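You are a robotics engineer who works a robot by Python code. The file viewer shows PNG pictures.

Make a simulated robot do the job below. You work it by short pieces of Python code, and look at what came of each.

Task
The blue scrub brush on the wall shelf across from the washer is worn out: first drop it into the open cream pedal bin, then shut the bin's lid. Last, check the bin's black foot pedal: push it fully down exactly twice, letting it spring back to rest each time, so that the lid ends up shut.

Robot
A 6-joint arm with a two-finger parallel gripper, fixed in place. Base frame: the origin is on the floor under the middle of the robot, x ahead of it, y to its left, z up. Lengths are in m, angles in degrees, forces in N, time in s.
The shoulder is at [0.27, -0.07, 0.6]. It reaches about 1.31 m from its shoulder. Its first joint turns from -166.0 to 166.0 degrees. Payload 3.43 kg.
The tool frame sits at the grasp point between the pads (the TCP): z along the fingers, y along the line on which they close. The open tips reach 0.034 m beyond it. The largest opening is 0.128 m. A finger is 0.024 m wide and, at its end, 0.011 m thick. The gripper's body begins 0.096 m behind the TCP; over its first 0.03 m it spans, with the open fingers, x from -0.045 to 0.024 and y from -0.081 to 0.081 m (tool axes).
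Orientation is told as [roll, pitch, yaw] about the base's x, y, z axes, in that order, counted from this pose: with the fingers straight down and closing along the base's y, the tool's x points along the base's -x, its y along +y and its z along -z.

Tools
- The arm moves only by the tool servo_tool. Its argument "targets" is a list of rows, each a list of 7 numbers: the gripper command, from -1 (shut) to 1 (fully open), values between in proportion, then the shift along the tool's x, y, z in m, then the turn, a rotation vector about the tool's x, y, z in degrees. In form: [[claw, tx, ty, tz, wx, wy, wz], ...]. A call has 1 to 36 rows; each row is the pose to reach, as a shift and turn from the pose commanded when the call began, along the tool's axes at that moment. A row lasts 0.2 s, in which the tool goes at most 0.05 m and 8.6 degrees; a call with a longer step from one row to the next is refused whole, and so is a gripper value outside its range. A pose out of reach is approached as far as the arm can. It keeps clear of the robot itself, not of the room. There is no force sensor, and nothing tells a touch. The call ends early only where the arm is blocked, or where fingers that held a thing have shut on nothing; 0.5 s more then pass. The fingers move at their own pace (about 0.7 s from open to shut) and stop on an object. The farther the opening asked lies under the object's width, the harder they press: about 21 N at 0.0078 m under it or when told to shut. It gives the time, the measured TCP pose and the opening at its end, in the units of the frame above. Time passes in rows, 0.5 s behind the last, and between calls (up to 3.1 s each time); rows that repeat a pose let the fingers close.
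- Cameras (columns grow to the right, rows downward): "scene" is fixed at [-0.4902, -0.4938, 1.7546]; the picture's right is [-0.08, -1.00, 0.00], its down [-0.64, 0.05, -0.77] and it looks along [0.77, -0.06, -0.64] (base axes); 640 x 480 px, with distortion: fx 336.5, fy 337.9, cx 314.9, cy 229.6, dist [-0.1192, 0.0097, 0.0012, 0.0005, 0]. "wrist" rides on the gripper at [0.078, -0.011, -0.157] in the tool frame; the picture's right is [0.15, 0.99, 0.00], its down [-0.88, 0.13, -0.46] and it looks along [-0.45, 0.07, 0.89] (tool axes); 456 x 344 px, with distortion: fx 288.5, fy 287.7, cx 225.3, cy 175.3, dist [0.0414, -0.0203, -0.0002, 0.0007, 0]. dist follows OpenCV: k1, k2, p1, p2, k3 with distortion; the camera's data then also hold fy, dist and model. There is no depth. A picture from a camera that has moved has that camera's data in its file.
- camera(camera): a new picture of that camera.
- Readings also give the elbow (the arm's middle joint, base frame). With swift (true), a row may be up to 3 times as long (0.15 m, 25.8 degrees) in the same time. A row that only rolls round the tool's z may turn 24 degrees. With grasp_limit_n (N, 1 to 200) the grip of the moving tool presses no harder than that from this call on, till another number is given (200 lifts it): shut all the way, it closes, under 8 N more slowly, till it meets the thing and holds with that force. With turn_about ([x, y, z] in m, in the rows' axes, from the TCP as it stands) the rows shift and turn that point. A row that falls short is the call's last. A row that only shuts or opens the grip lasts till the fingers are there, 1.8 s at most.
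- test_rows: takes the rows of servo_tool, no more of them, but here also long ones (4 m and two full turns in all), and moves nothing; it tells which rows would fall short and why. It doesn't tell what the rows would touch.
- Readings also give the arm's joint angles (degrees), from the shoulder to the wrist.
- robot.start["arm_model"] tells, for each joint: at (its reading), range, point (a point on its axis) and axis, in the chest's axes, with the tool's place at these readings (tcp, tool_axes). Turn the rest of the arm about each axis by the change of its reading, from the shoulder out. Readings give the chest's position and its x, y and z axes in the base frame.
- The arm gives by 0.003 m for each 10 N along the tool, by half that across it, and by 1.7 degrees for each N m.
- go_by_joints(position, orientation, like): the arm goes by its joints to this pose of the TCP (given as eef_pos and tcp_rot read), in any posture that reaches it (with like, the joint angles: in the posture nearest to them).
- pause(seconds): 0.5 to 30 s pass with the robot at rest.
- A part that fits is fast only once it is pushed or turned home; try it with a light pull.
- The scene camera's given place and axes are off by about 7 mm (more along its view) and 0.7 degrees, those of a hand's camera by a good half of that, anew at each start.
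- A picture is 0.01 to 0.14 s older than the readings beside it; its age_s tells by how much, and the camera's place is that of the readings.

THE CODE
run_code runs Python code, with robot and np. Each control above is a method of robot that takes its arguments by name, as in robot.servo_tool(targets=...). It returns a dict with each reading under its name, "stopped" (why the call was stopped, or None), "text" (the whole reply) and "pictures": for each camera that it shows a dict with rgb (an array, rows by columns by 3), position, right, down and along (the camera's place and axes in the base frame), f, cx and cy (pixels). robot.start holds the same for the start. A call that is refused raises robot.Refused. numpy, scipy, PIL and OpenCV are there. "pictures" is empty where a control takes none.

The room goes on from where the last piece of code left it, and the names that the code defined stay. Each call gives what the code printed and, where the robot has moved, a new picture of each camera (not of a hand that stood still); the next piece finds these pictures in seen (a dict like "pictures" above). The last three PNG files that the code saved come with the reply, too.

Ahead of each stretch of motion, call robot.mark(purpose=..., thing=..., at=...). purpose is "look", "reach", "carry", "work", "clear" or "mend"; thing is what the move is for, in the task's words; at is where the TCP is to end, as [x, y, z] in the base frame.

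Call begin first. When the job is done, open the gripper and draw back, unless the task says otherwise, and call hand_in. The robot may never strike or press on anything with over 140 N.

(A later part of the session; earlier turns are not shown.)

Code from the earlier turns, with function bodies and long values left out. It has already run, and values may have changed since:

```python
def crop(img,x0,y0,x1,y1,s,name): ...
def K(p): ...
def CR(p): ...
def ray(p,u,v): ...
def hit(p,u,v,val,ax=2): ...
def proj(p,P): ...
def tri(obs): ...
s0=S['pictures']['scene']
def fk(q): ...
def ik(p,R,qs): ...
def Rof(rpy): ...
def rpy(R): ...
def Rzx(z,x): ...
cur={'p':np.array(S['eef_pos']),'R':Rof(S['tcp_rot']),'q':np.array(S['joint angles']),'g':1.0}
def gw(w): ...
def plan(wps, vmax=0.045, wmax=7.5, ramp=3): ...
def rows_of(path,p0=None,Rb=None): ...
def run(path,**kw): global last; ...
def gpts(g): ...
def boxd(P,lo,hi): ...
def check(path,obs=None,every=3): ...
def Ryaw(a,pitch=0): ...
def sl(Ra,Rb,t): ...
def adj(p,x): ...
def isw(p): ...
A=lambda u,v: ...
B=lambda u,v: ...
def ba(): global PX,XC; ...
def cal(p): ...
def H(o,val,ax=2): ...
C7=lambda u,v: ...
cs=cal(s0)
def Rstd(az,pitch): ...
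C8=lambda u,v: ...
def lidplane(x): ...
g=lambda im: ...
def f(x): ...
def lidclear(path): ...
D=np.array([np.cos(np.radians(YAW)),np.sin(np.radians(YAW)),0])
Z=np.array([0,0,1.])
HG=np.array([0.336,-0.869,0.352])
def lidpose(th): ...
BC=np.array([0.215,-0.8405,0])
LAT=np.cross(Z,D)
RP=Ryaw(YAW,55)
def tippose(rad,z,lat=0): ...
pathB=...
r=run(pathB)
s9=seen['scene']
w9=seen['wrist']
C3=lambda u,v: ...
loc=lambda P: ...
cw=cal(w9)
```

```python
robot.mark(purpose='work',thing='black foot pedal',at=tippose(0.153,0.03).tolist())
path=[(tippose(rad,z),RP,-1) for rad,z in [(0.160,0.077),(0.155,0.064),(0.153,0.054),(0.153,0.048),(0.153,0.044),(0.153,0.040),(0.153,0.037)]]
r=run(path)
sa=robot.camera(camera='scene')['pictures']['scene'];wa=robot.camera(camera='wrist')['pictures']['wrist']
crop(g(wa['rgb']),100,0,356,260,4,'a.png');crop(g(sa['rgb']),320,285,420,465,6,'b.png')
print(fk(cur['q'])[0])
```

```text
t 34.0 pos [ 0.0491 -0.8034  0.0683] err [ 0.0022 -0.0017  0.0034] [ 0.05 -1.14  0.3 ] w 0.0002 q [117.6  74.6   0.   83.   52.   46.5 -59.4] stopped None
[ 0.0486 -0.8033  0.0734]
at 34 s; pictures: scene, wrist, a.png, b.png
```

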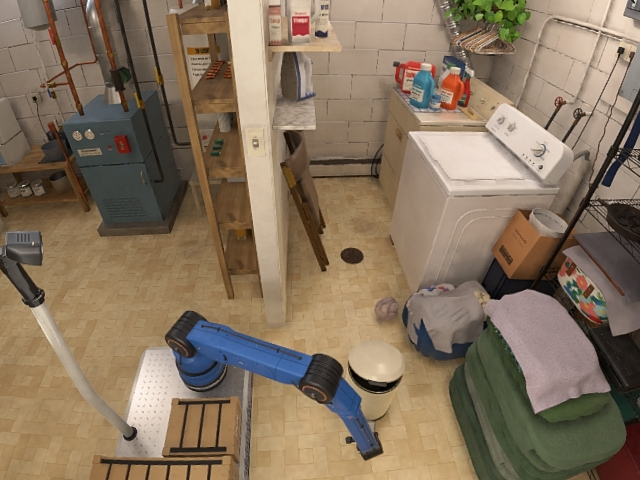

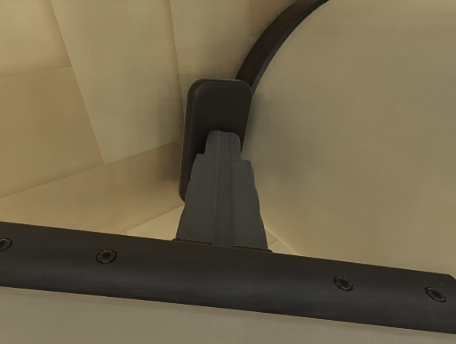

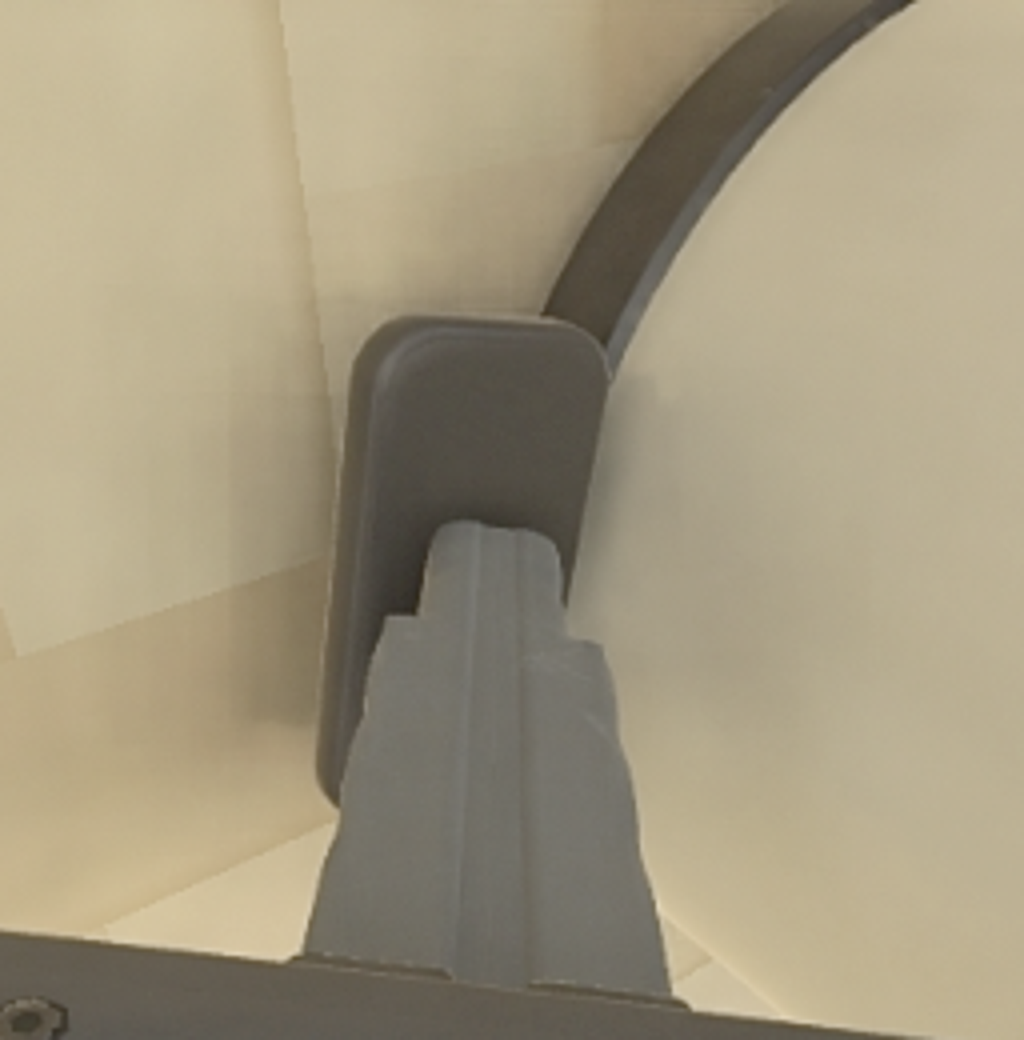

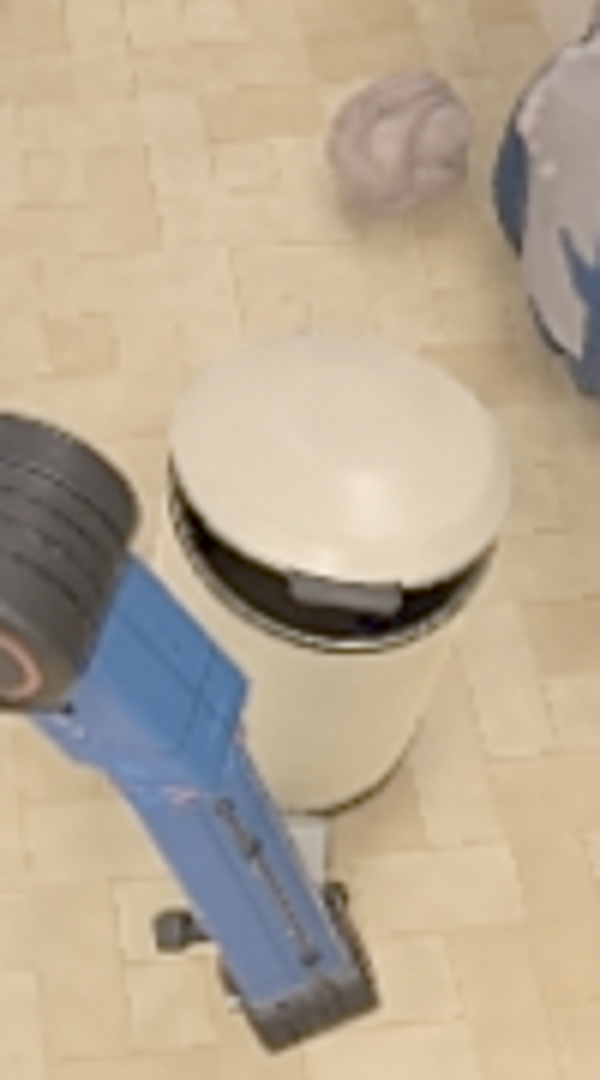

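```python
def tabpx(th): return (proj(cs,HG+0.268*(-D*np.cos(np.radians(th))+Z*np.sin(np.radians(th))))[0]-[319.5,284.5])*6
print({t:tabpx(t).round(0).tolist() for t in range(0,100,10)})
def shots():
    global sa,wa
    sa=robot.camera(camera='scene')['pictures']['scene'];wa=robot.camera(camera='wrist')['pictures']['wrist']
    crop(g(wa['rgb']),100,0,356,260,4,'a.png');crop(g(sa['rgb']),320,285,420,465,6,'b.png')
    Rm=Rof(last['tcp_rot']);print('tip',loc(np.array(last['eef_pos'])+0.034*Rm[:,2]));log.append((sa,wa,last))
log=[(sa,wa,last)];print('tip',loc(np.array(last['eef_pos'])+0.034*Rof(last['tcp_rot'])[:,2]))
path=[(tippose(0.154,z),RP,-1) for z in (0.034,0.031,0.028,0.026)]
r=run(path);shots()
```

```text
{0: [329.0, 677.0], 10: [339.0, 643.0], 20: [349.0, 596.0], 30: [358.0, 539.0], 40: [367.0, 474.0], 50: [375.0, 403.0], 60: [382.0, 330.0], 70: [386.0, 259.0], 80: [388.0, 193.0], 90: [389.0, 134.0]}
tip [ 0.15   -0.0009  0.0408]
t 35.4 pos [ 0.0478 -0.8043  0.0556] err [ 0.0019 -0.0028  0.0017] [-0.27 -1.17  0.2 ] w 0.0002 q [117.6  75.8   0.   82.2  52.3  46.3 -60. ] stopped None
tip [ 0.151  -0.0023  0.0282]
at 36 s; pictures: scene, wrist, a.png, b.png
```

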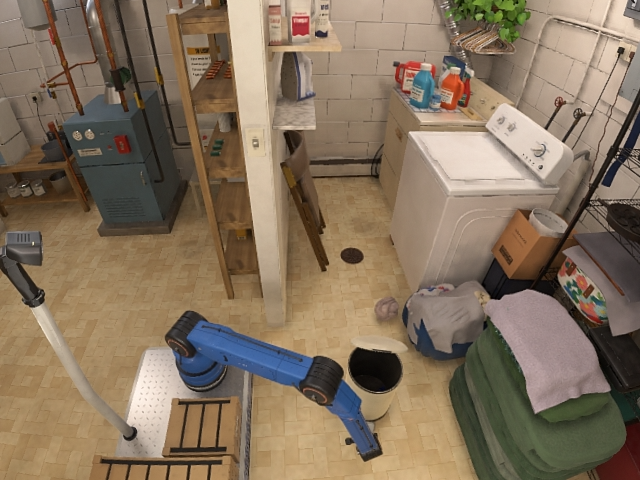

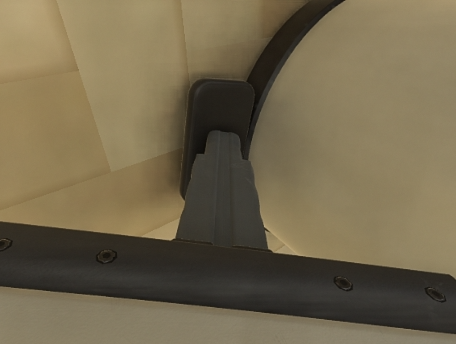

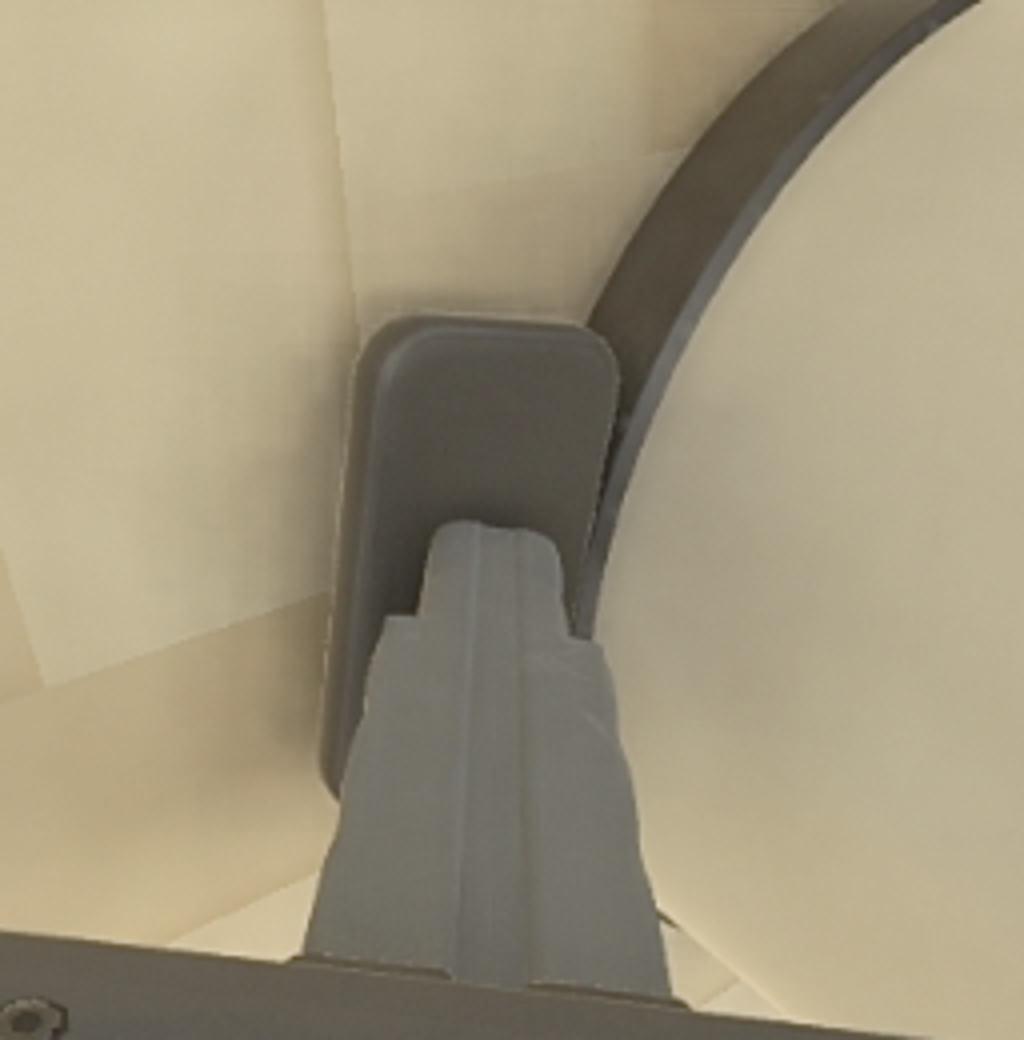

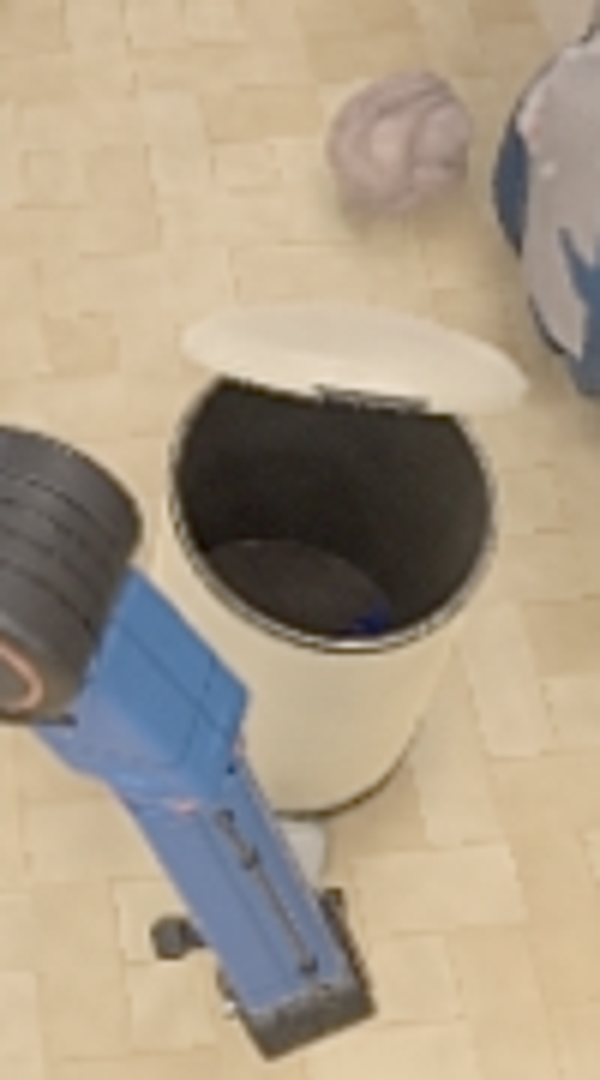

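```python
robot.mark(purpose='work',thing='black foot pedal',at=tippose(0.154,0.016).tolist())
path=[(tippose(0.154,z),RP,-1) for z in (0.0235,0.021,0.019,0.0175,0.016)]
r=run(path);shots()
```

```text
t 36.7 pos [ 0.0483 -0.8041  0.0473] err [ 0.0024 -0.0026  0.0034] [-0.37 -0.74  0.3 ] w 0.0002 q [117.5  76.4   0.   81.9  52.6  45.5 -60.4] stopped None
tip [ 0.1507 -0.002   0.0197]
at 37 s; pictures: scene, wrist, a.png, b.png
```

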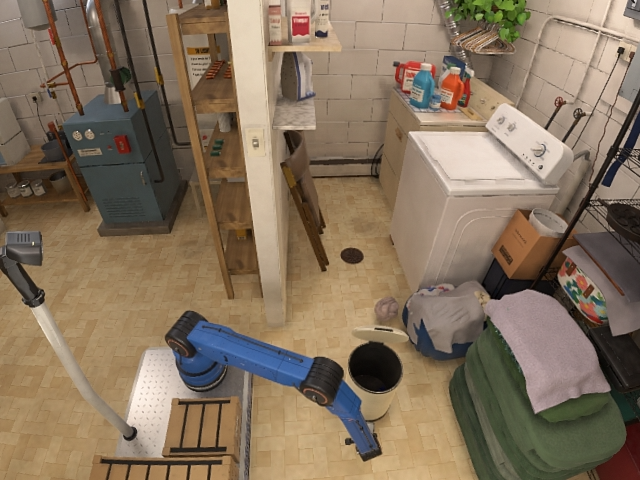

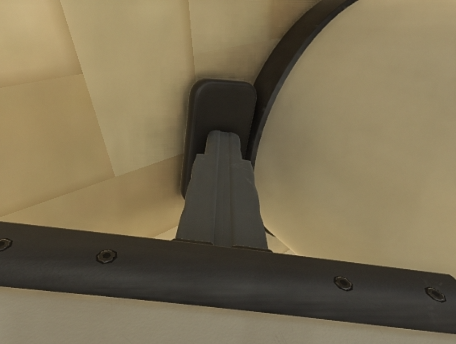

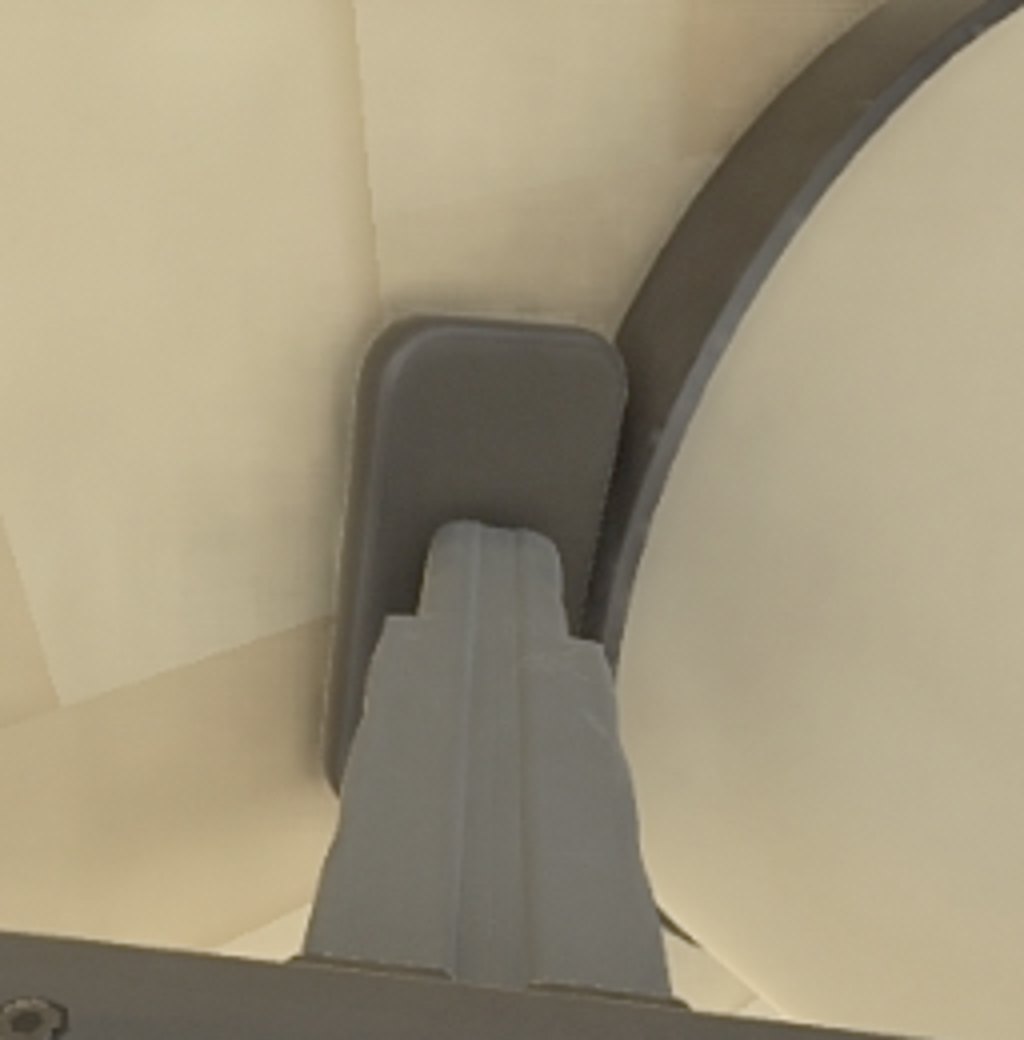

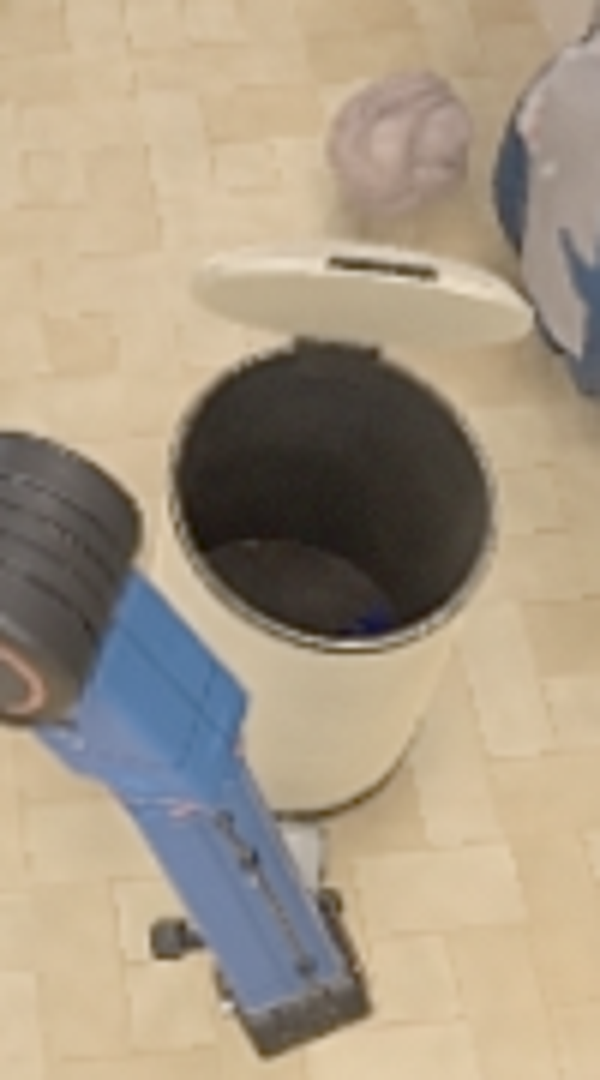

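```python
robot.mark(purpose='work',thing='black foot pedal',at=tippose(0.154,0.012).tolist())
path=[(tippose(0.154,z),RP,-1) for z in (0.014,0.012)]
r=run(path);shots()
```

```text
t 37.4 pos [ 0.0485 -0.8042  0.0462] err [ 0.0026 -0.0027  0.0063] [-0.12 -1.    0.3 ] w 0.0002 q [117.6  76.7   0.   81.4  52.3  46.  -60. ] stopped None
tip [ 0.1504 -0.0019  0.0187]
at 37 s; pictures: scene, wrist, a.png, b.png
```

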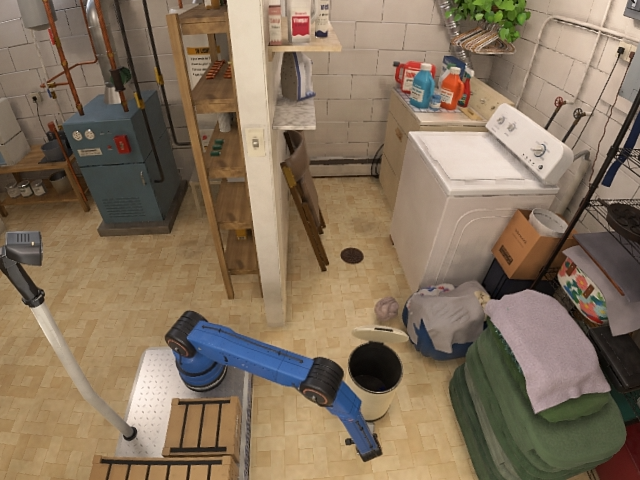

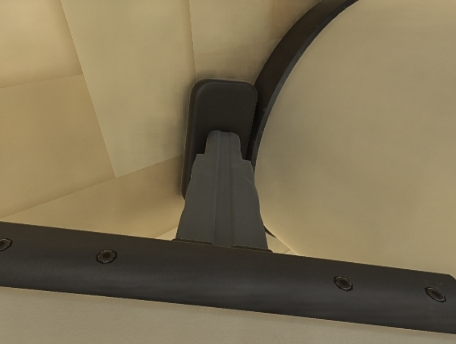

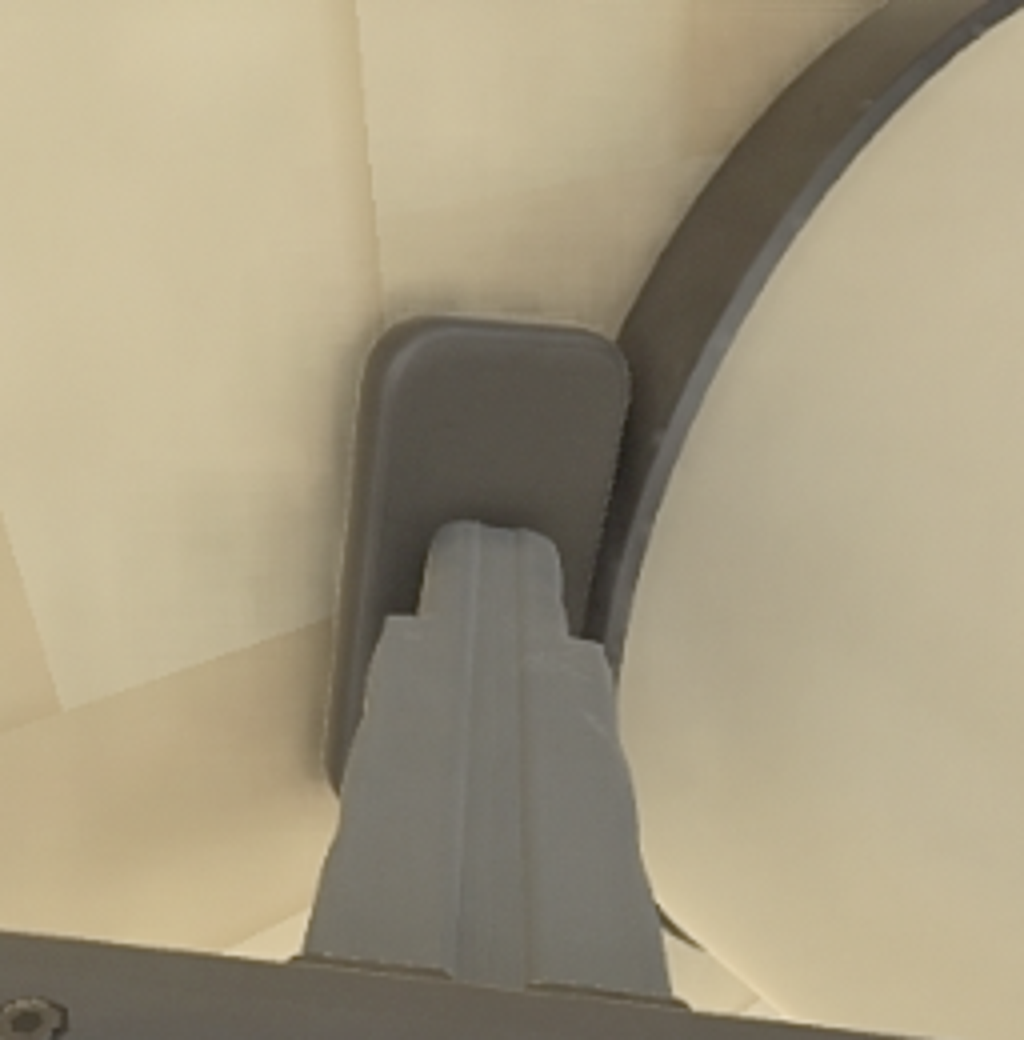

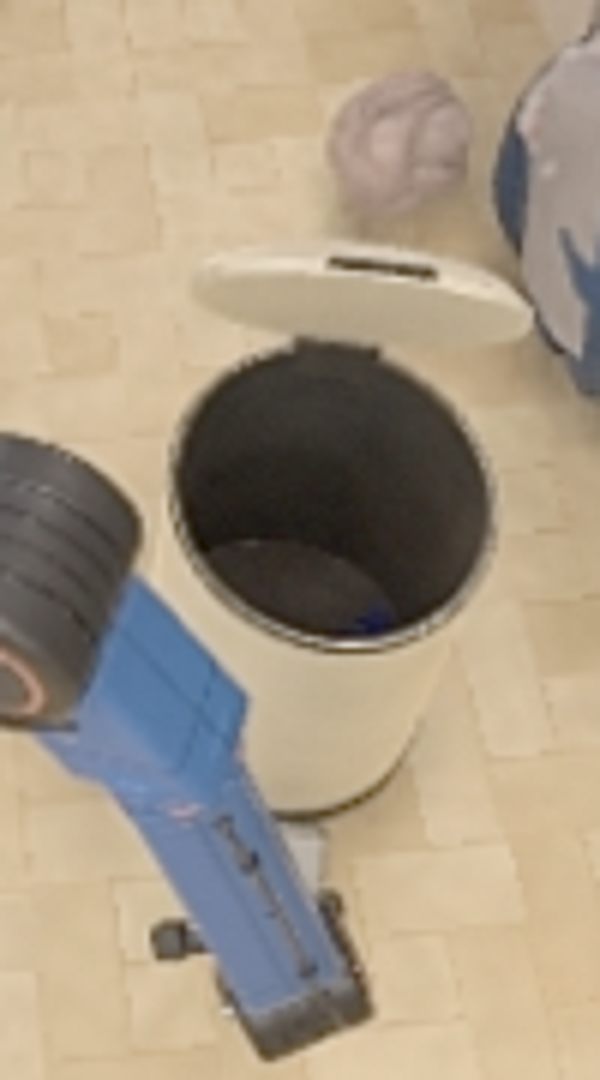

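```python
robot.mark(purpose='work',thing='black foot pedal',at=tippose(0.154,0.064).tolist())
path=[(tippose(0.154,z),RP,-1) for z in (0.018,0.025,0.032,0.039,0.046,0.053,0.060,0.064)]
r=run(path);shots()
```

```text
t 39.3 pos [ 0.0467 -0.8021  0.0909] err [ 0.0008 -0.0006 -0.001 ] [-0.1   0.02  0.1 ] w 0.0002 q [117.5  72.1   0.   85.3  51.5  45.5 -59. ] stopped None
tip [ 0.1531 -0.0005  0.063 ]
at 39 s; pictures: scene, wrist, a.png, b.png
```

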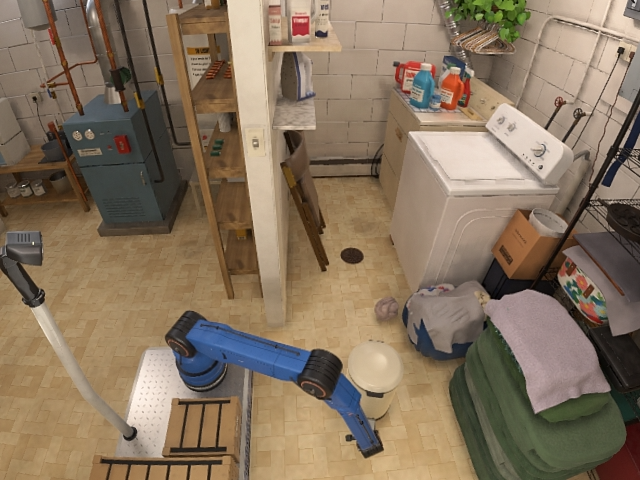

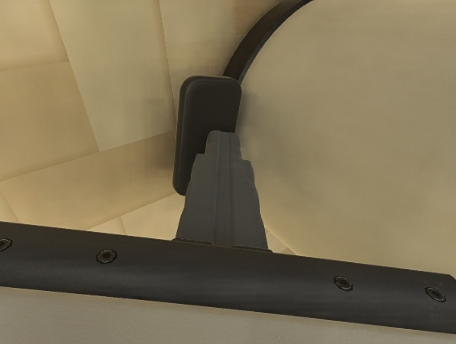

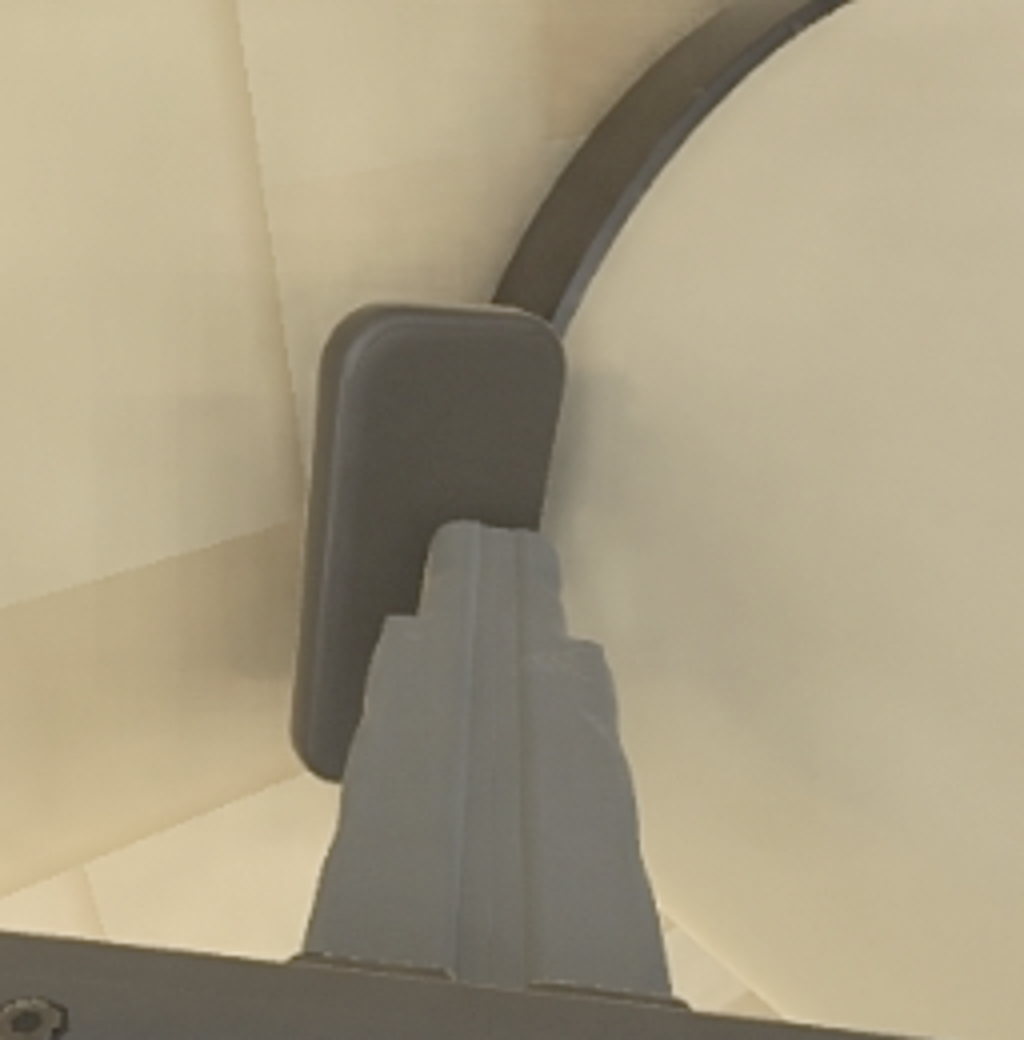

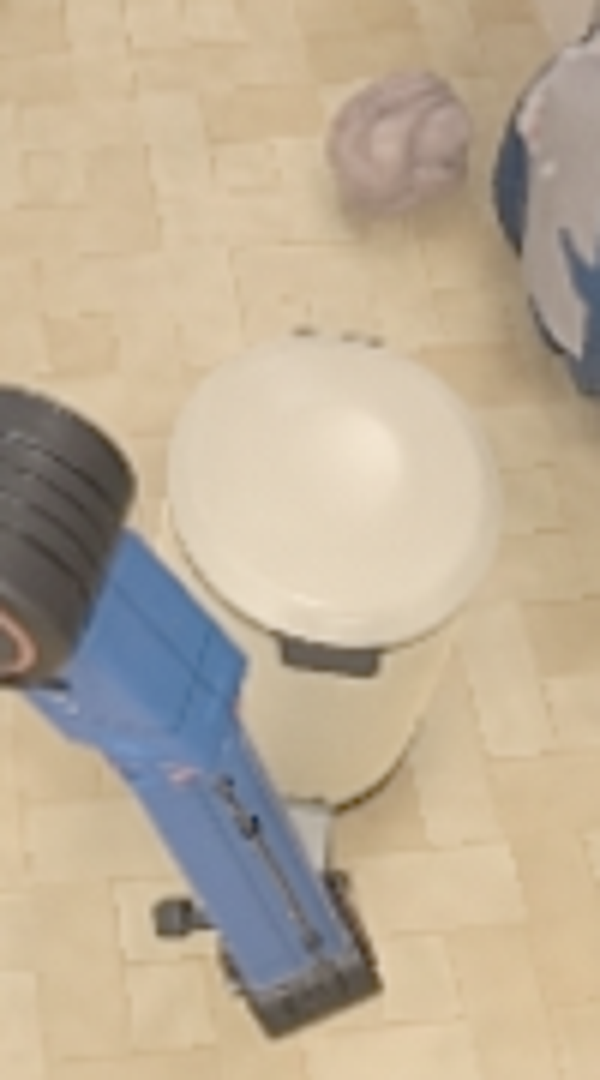

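```python
robot.mark(purpose='work',thing='black foot pedal',at=tippose(0.154,0.012).tolist())
path=[(tippose(0.154,z),RP,-1) for z in (0.058,0.052,0.047,0.042,0.037,0.032,0.027,0.023,0.020,0.017,0.014,0.012)]
r=run(path);shots()
```

```text
t 41.9 pos [ 0.0468 -0.8035  0.0464] err [ 0.0009 -0.002   0.0065] [ 0.09 -0.94  0.4 ] w 0.0002 q [117.6  76.7   0.   81.4  51.9  46.  -59.7] stopped None
tip [ 0.1523 -0.0015  0.0189]
at 42 s; pictures: scene, wrist, a.png, b.png
```

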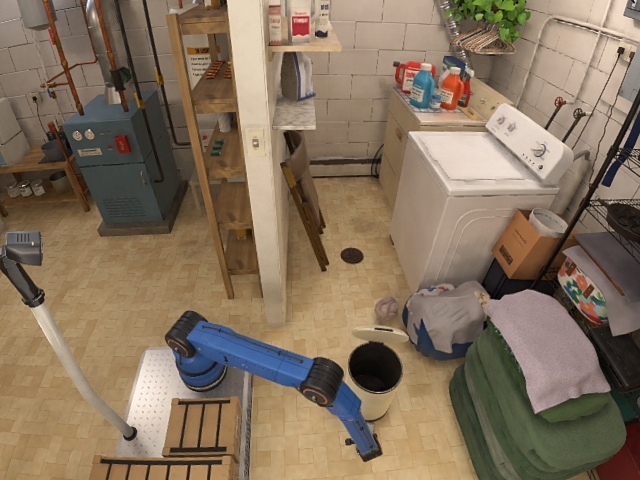

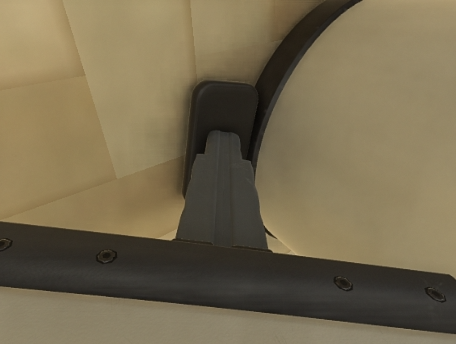

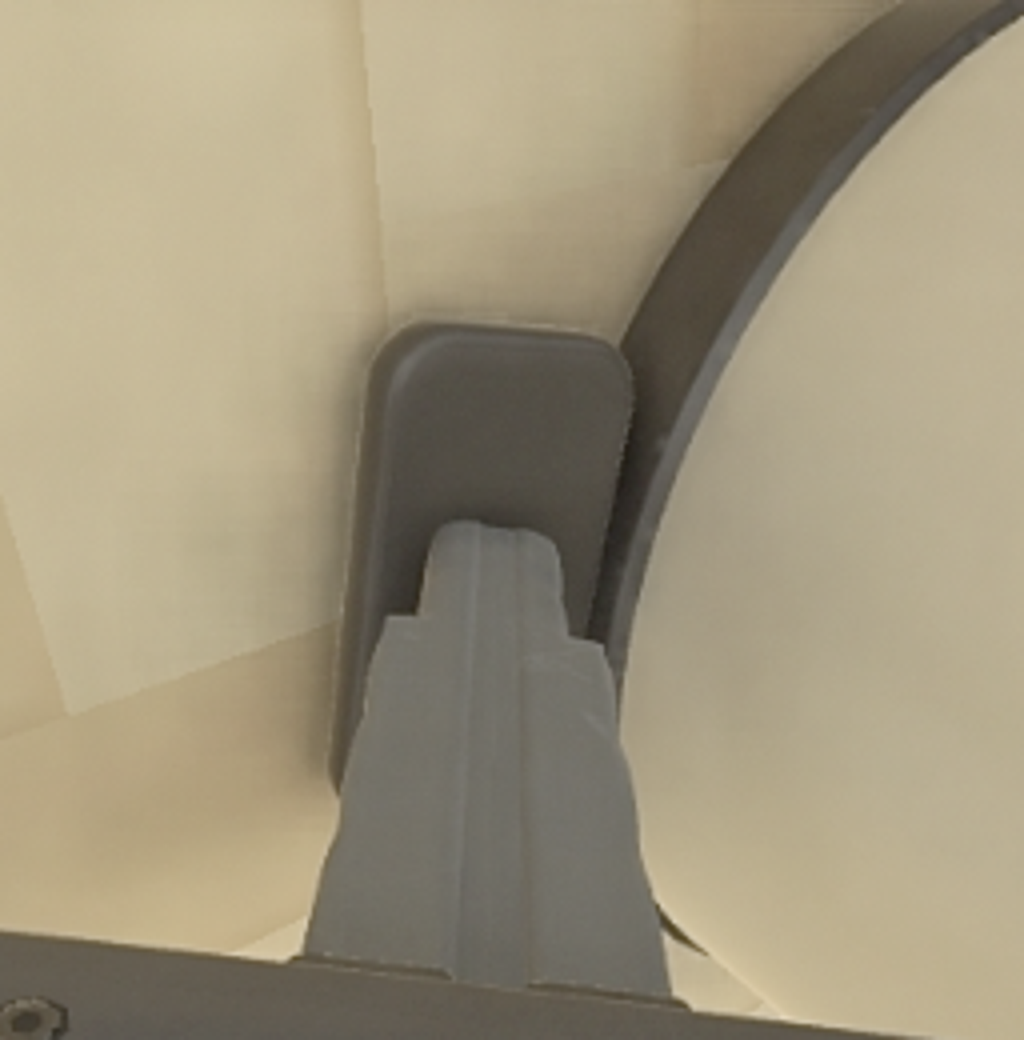

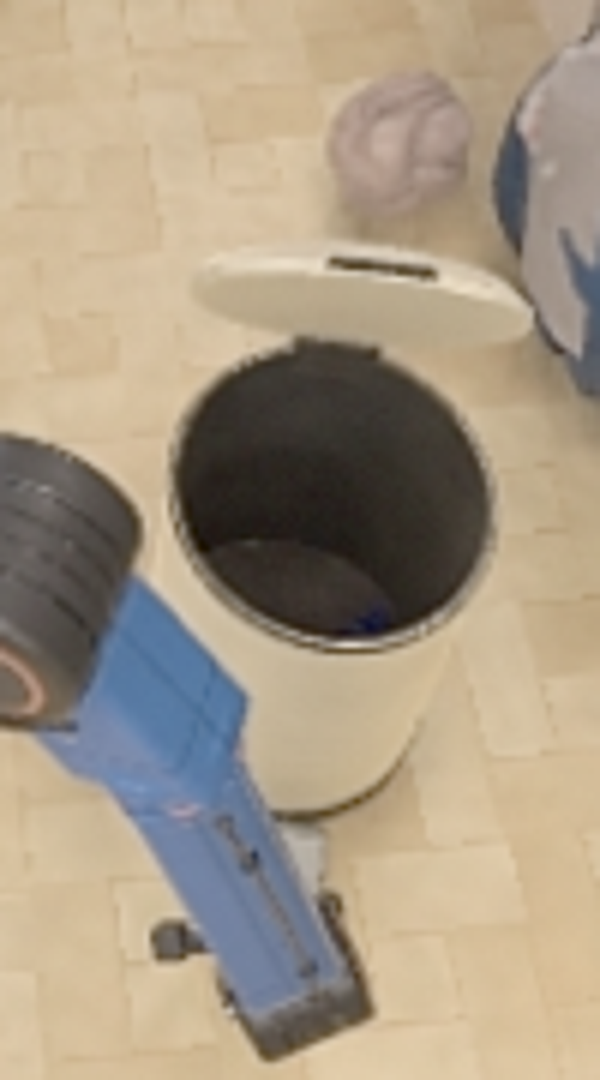

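```python
robot.mark(purpose='clear',thing='black foot pedal',at=tippose(0.285,0.27).tolist())
path=[(tippose(0.154,z),RP,-1) for z in (0.018,0.025,0.032,0.039,0.046,0.054)]
path+=[(tippose(a,z),RP,gg) for a,z,gg in [(0.158,0.067,-1),(0.17,0.087,-1),(0.19,0.115,-1),(0.213,0.15,-0.6),(0.236,0.185,0),(0.257,0.22,0.6),(0.273,0.247,1),(0.282,0.264,1),(0.285,0.27,1)]]
r=run(path);shots()
crop(np.concatenate([s0['rgb'][0:140,230:360],sa['rgb'][0:140,230:360]],1),0,0,260,140,4,'a.png')
```

```text
t 45.4 pos [-0.0809 -0.7746  0.2967] err [ 0.0008 -0.0026 -0.0012] [-0.34 -0.13  0.1 ] w 0.1279 q [126.3  57.3   0.   86.5  38.7  58.1 -50.9] stopped None
tip [ 0.2835 -0.0025  0.2689]
at 45 s; pictures: scene, wrist, b.png, a.png
```

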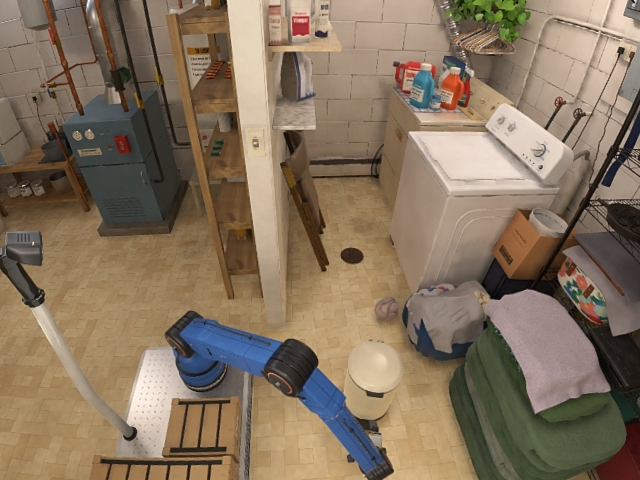

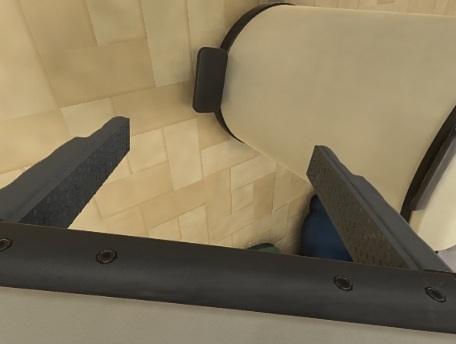

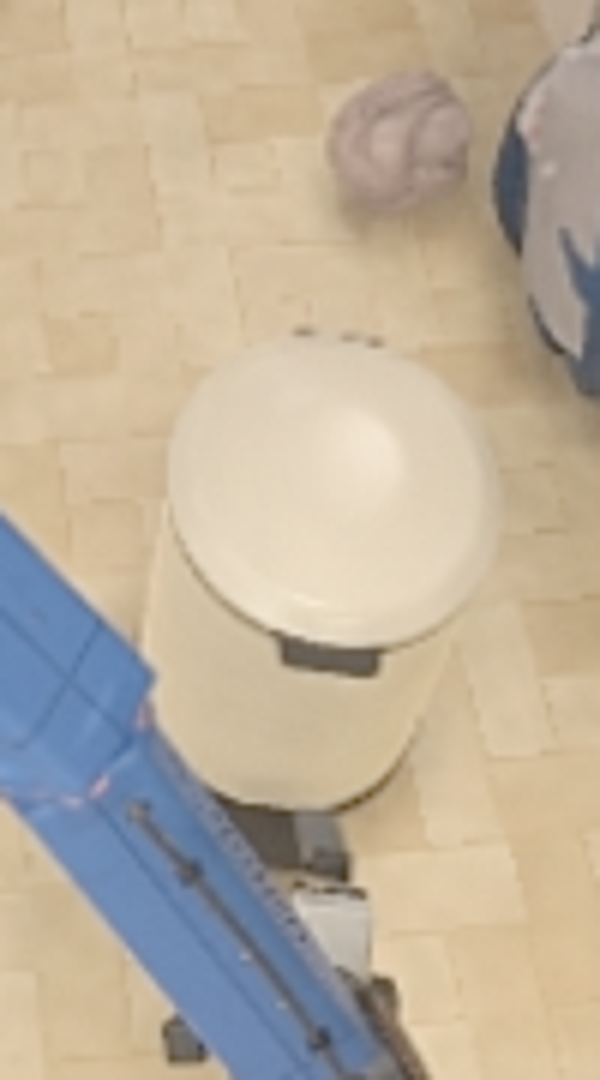

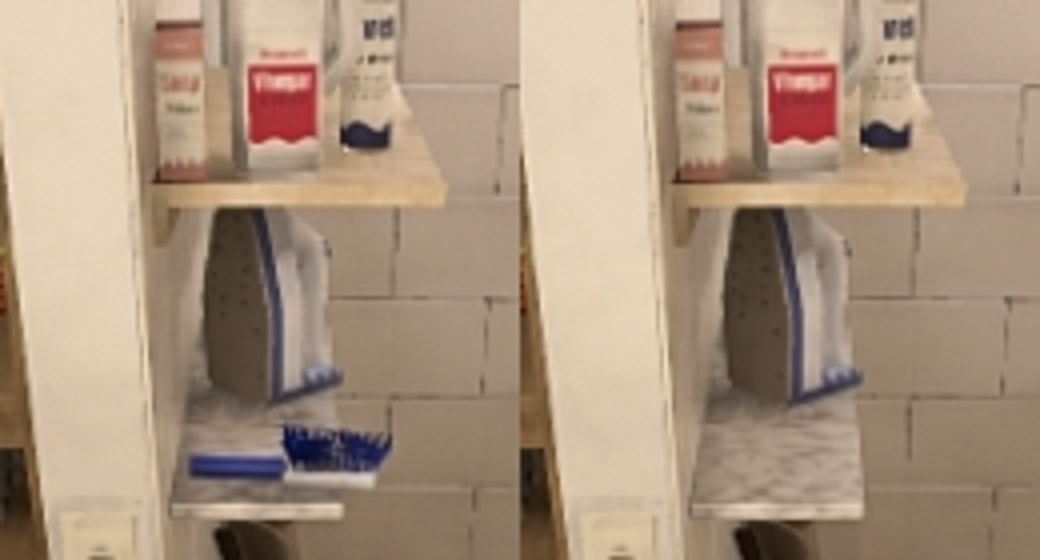

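Request:
hand_in()

```text
Handed in.
```

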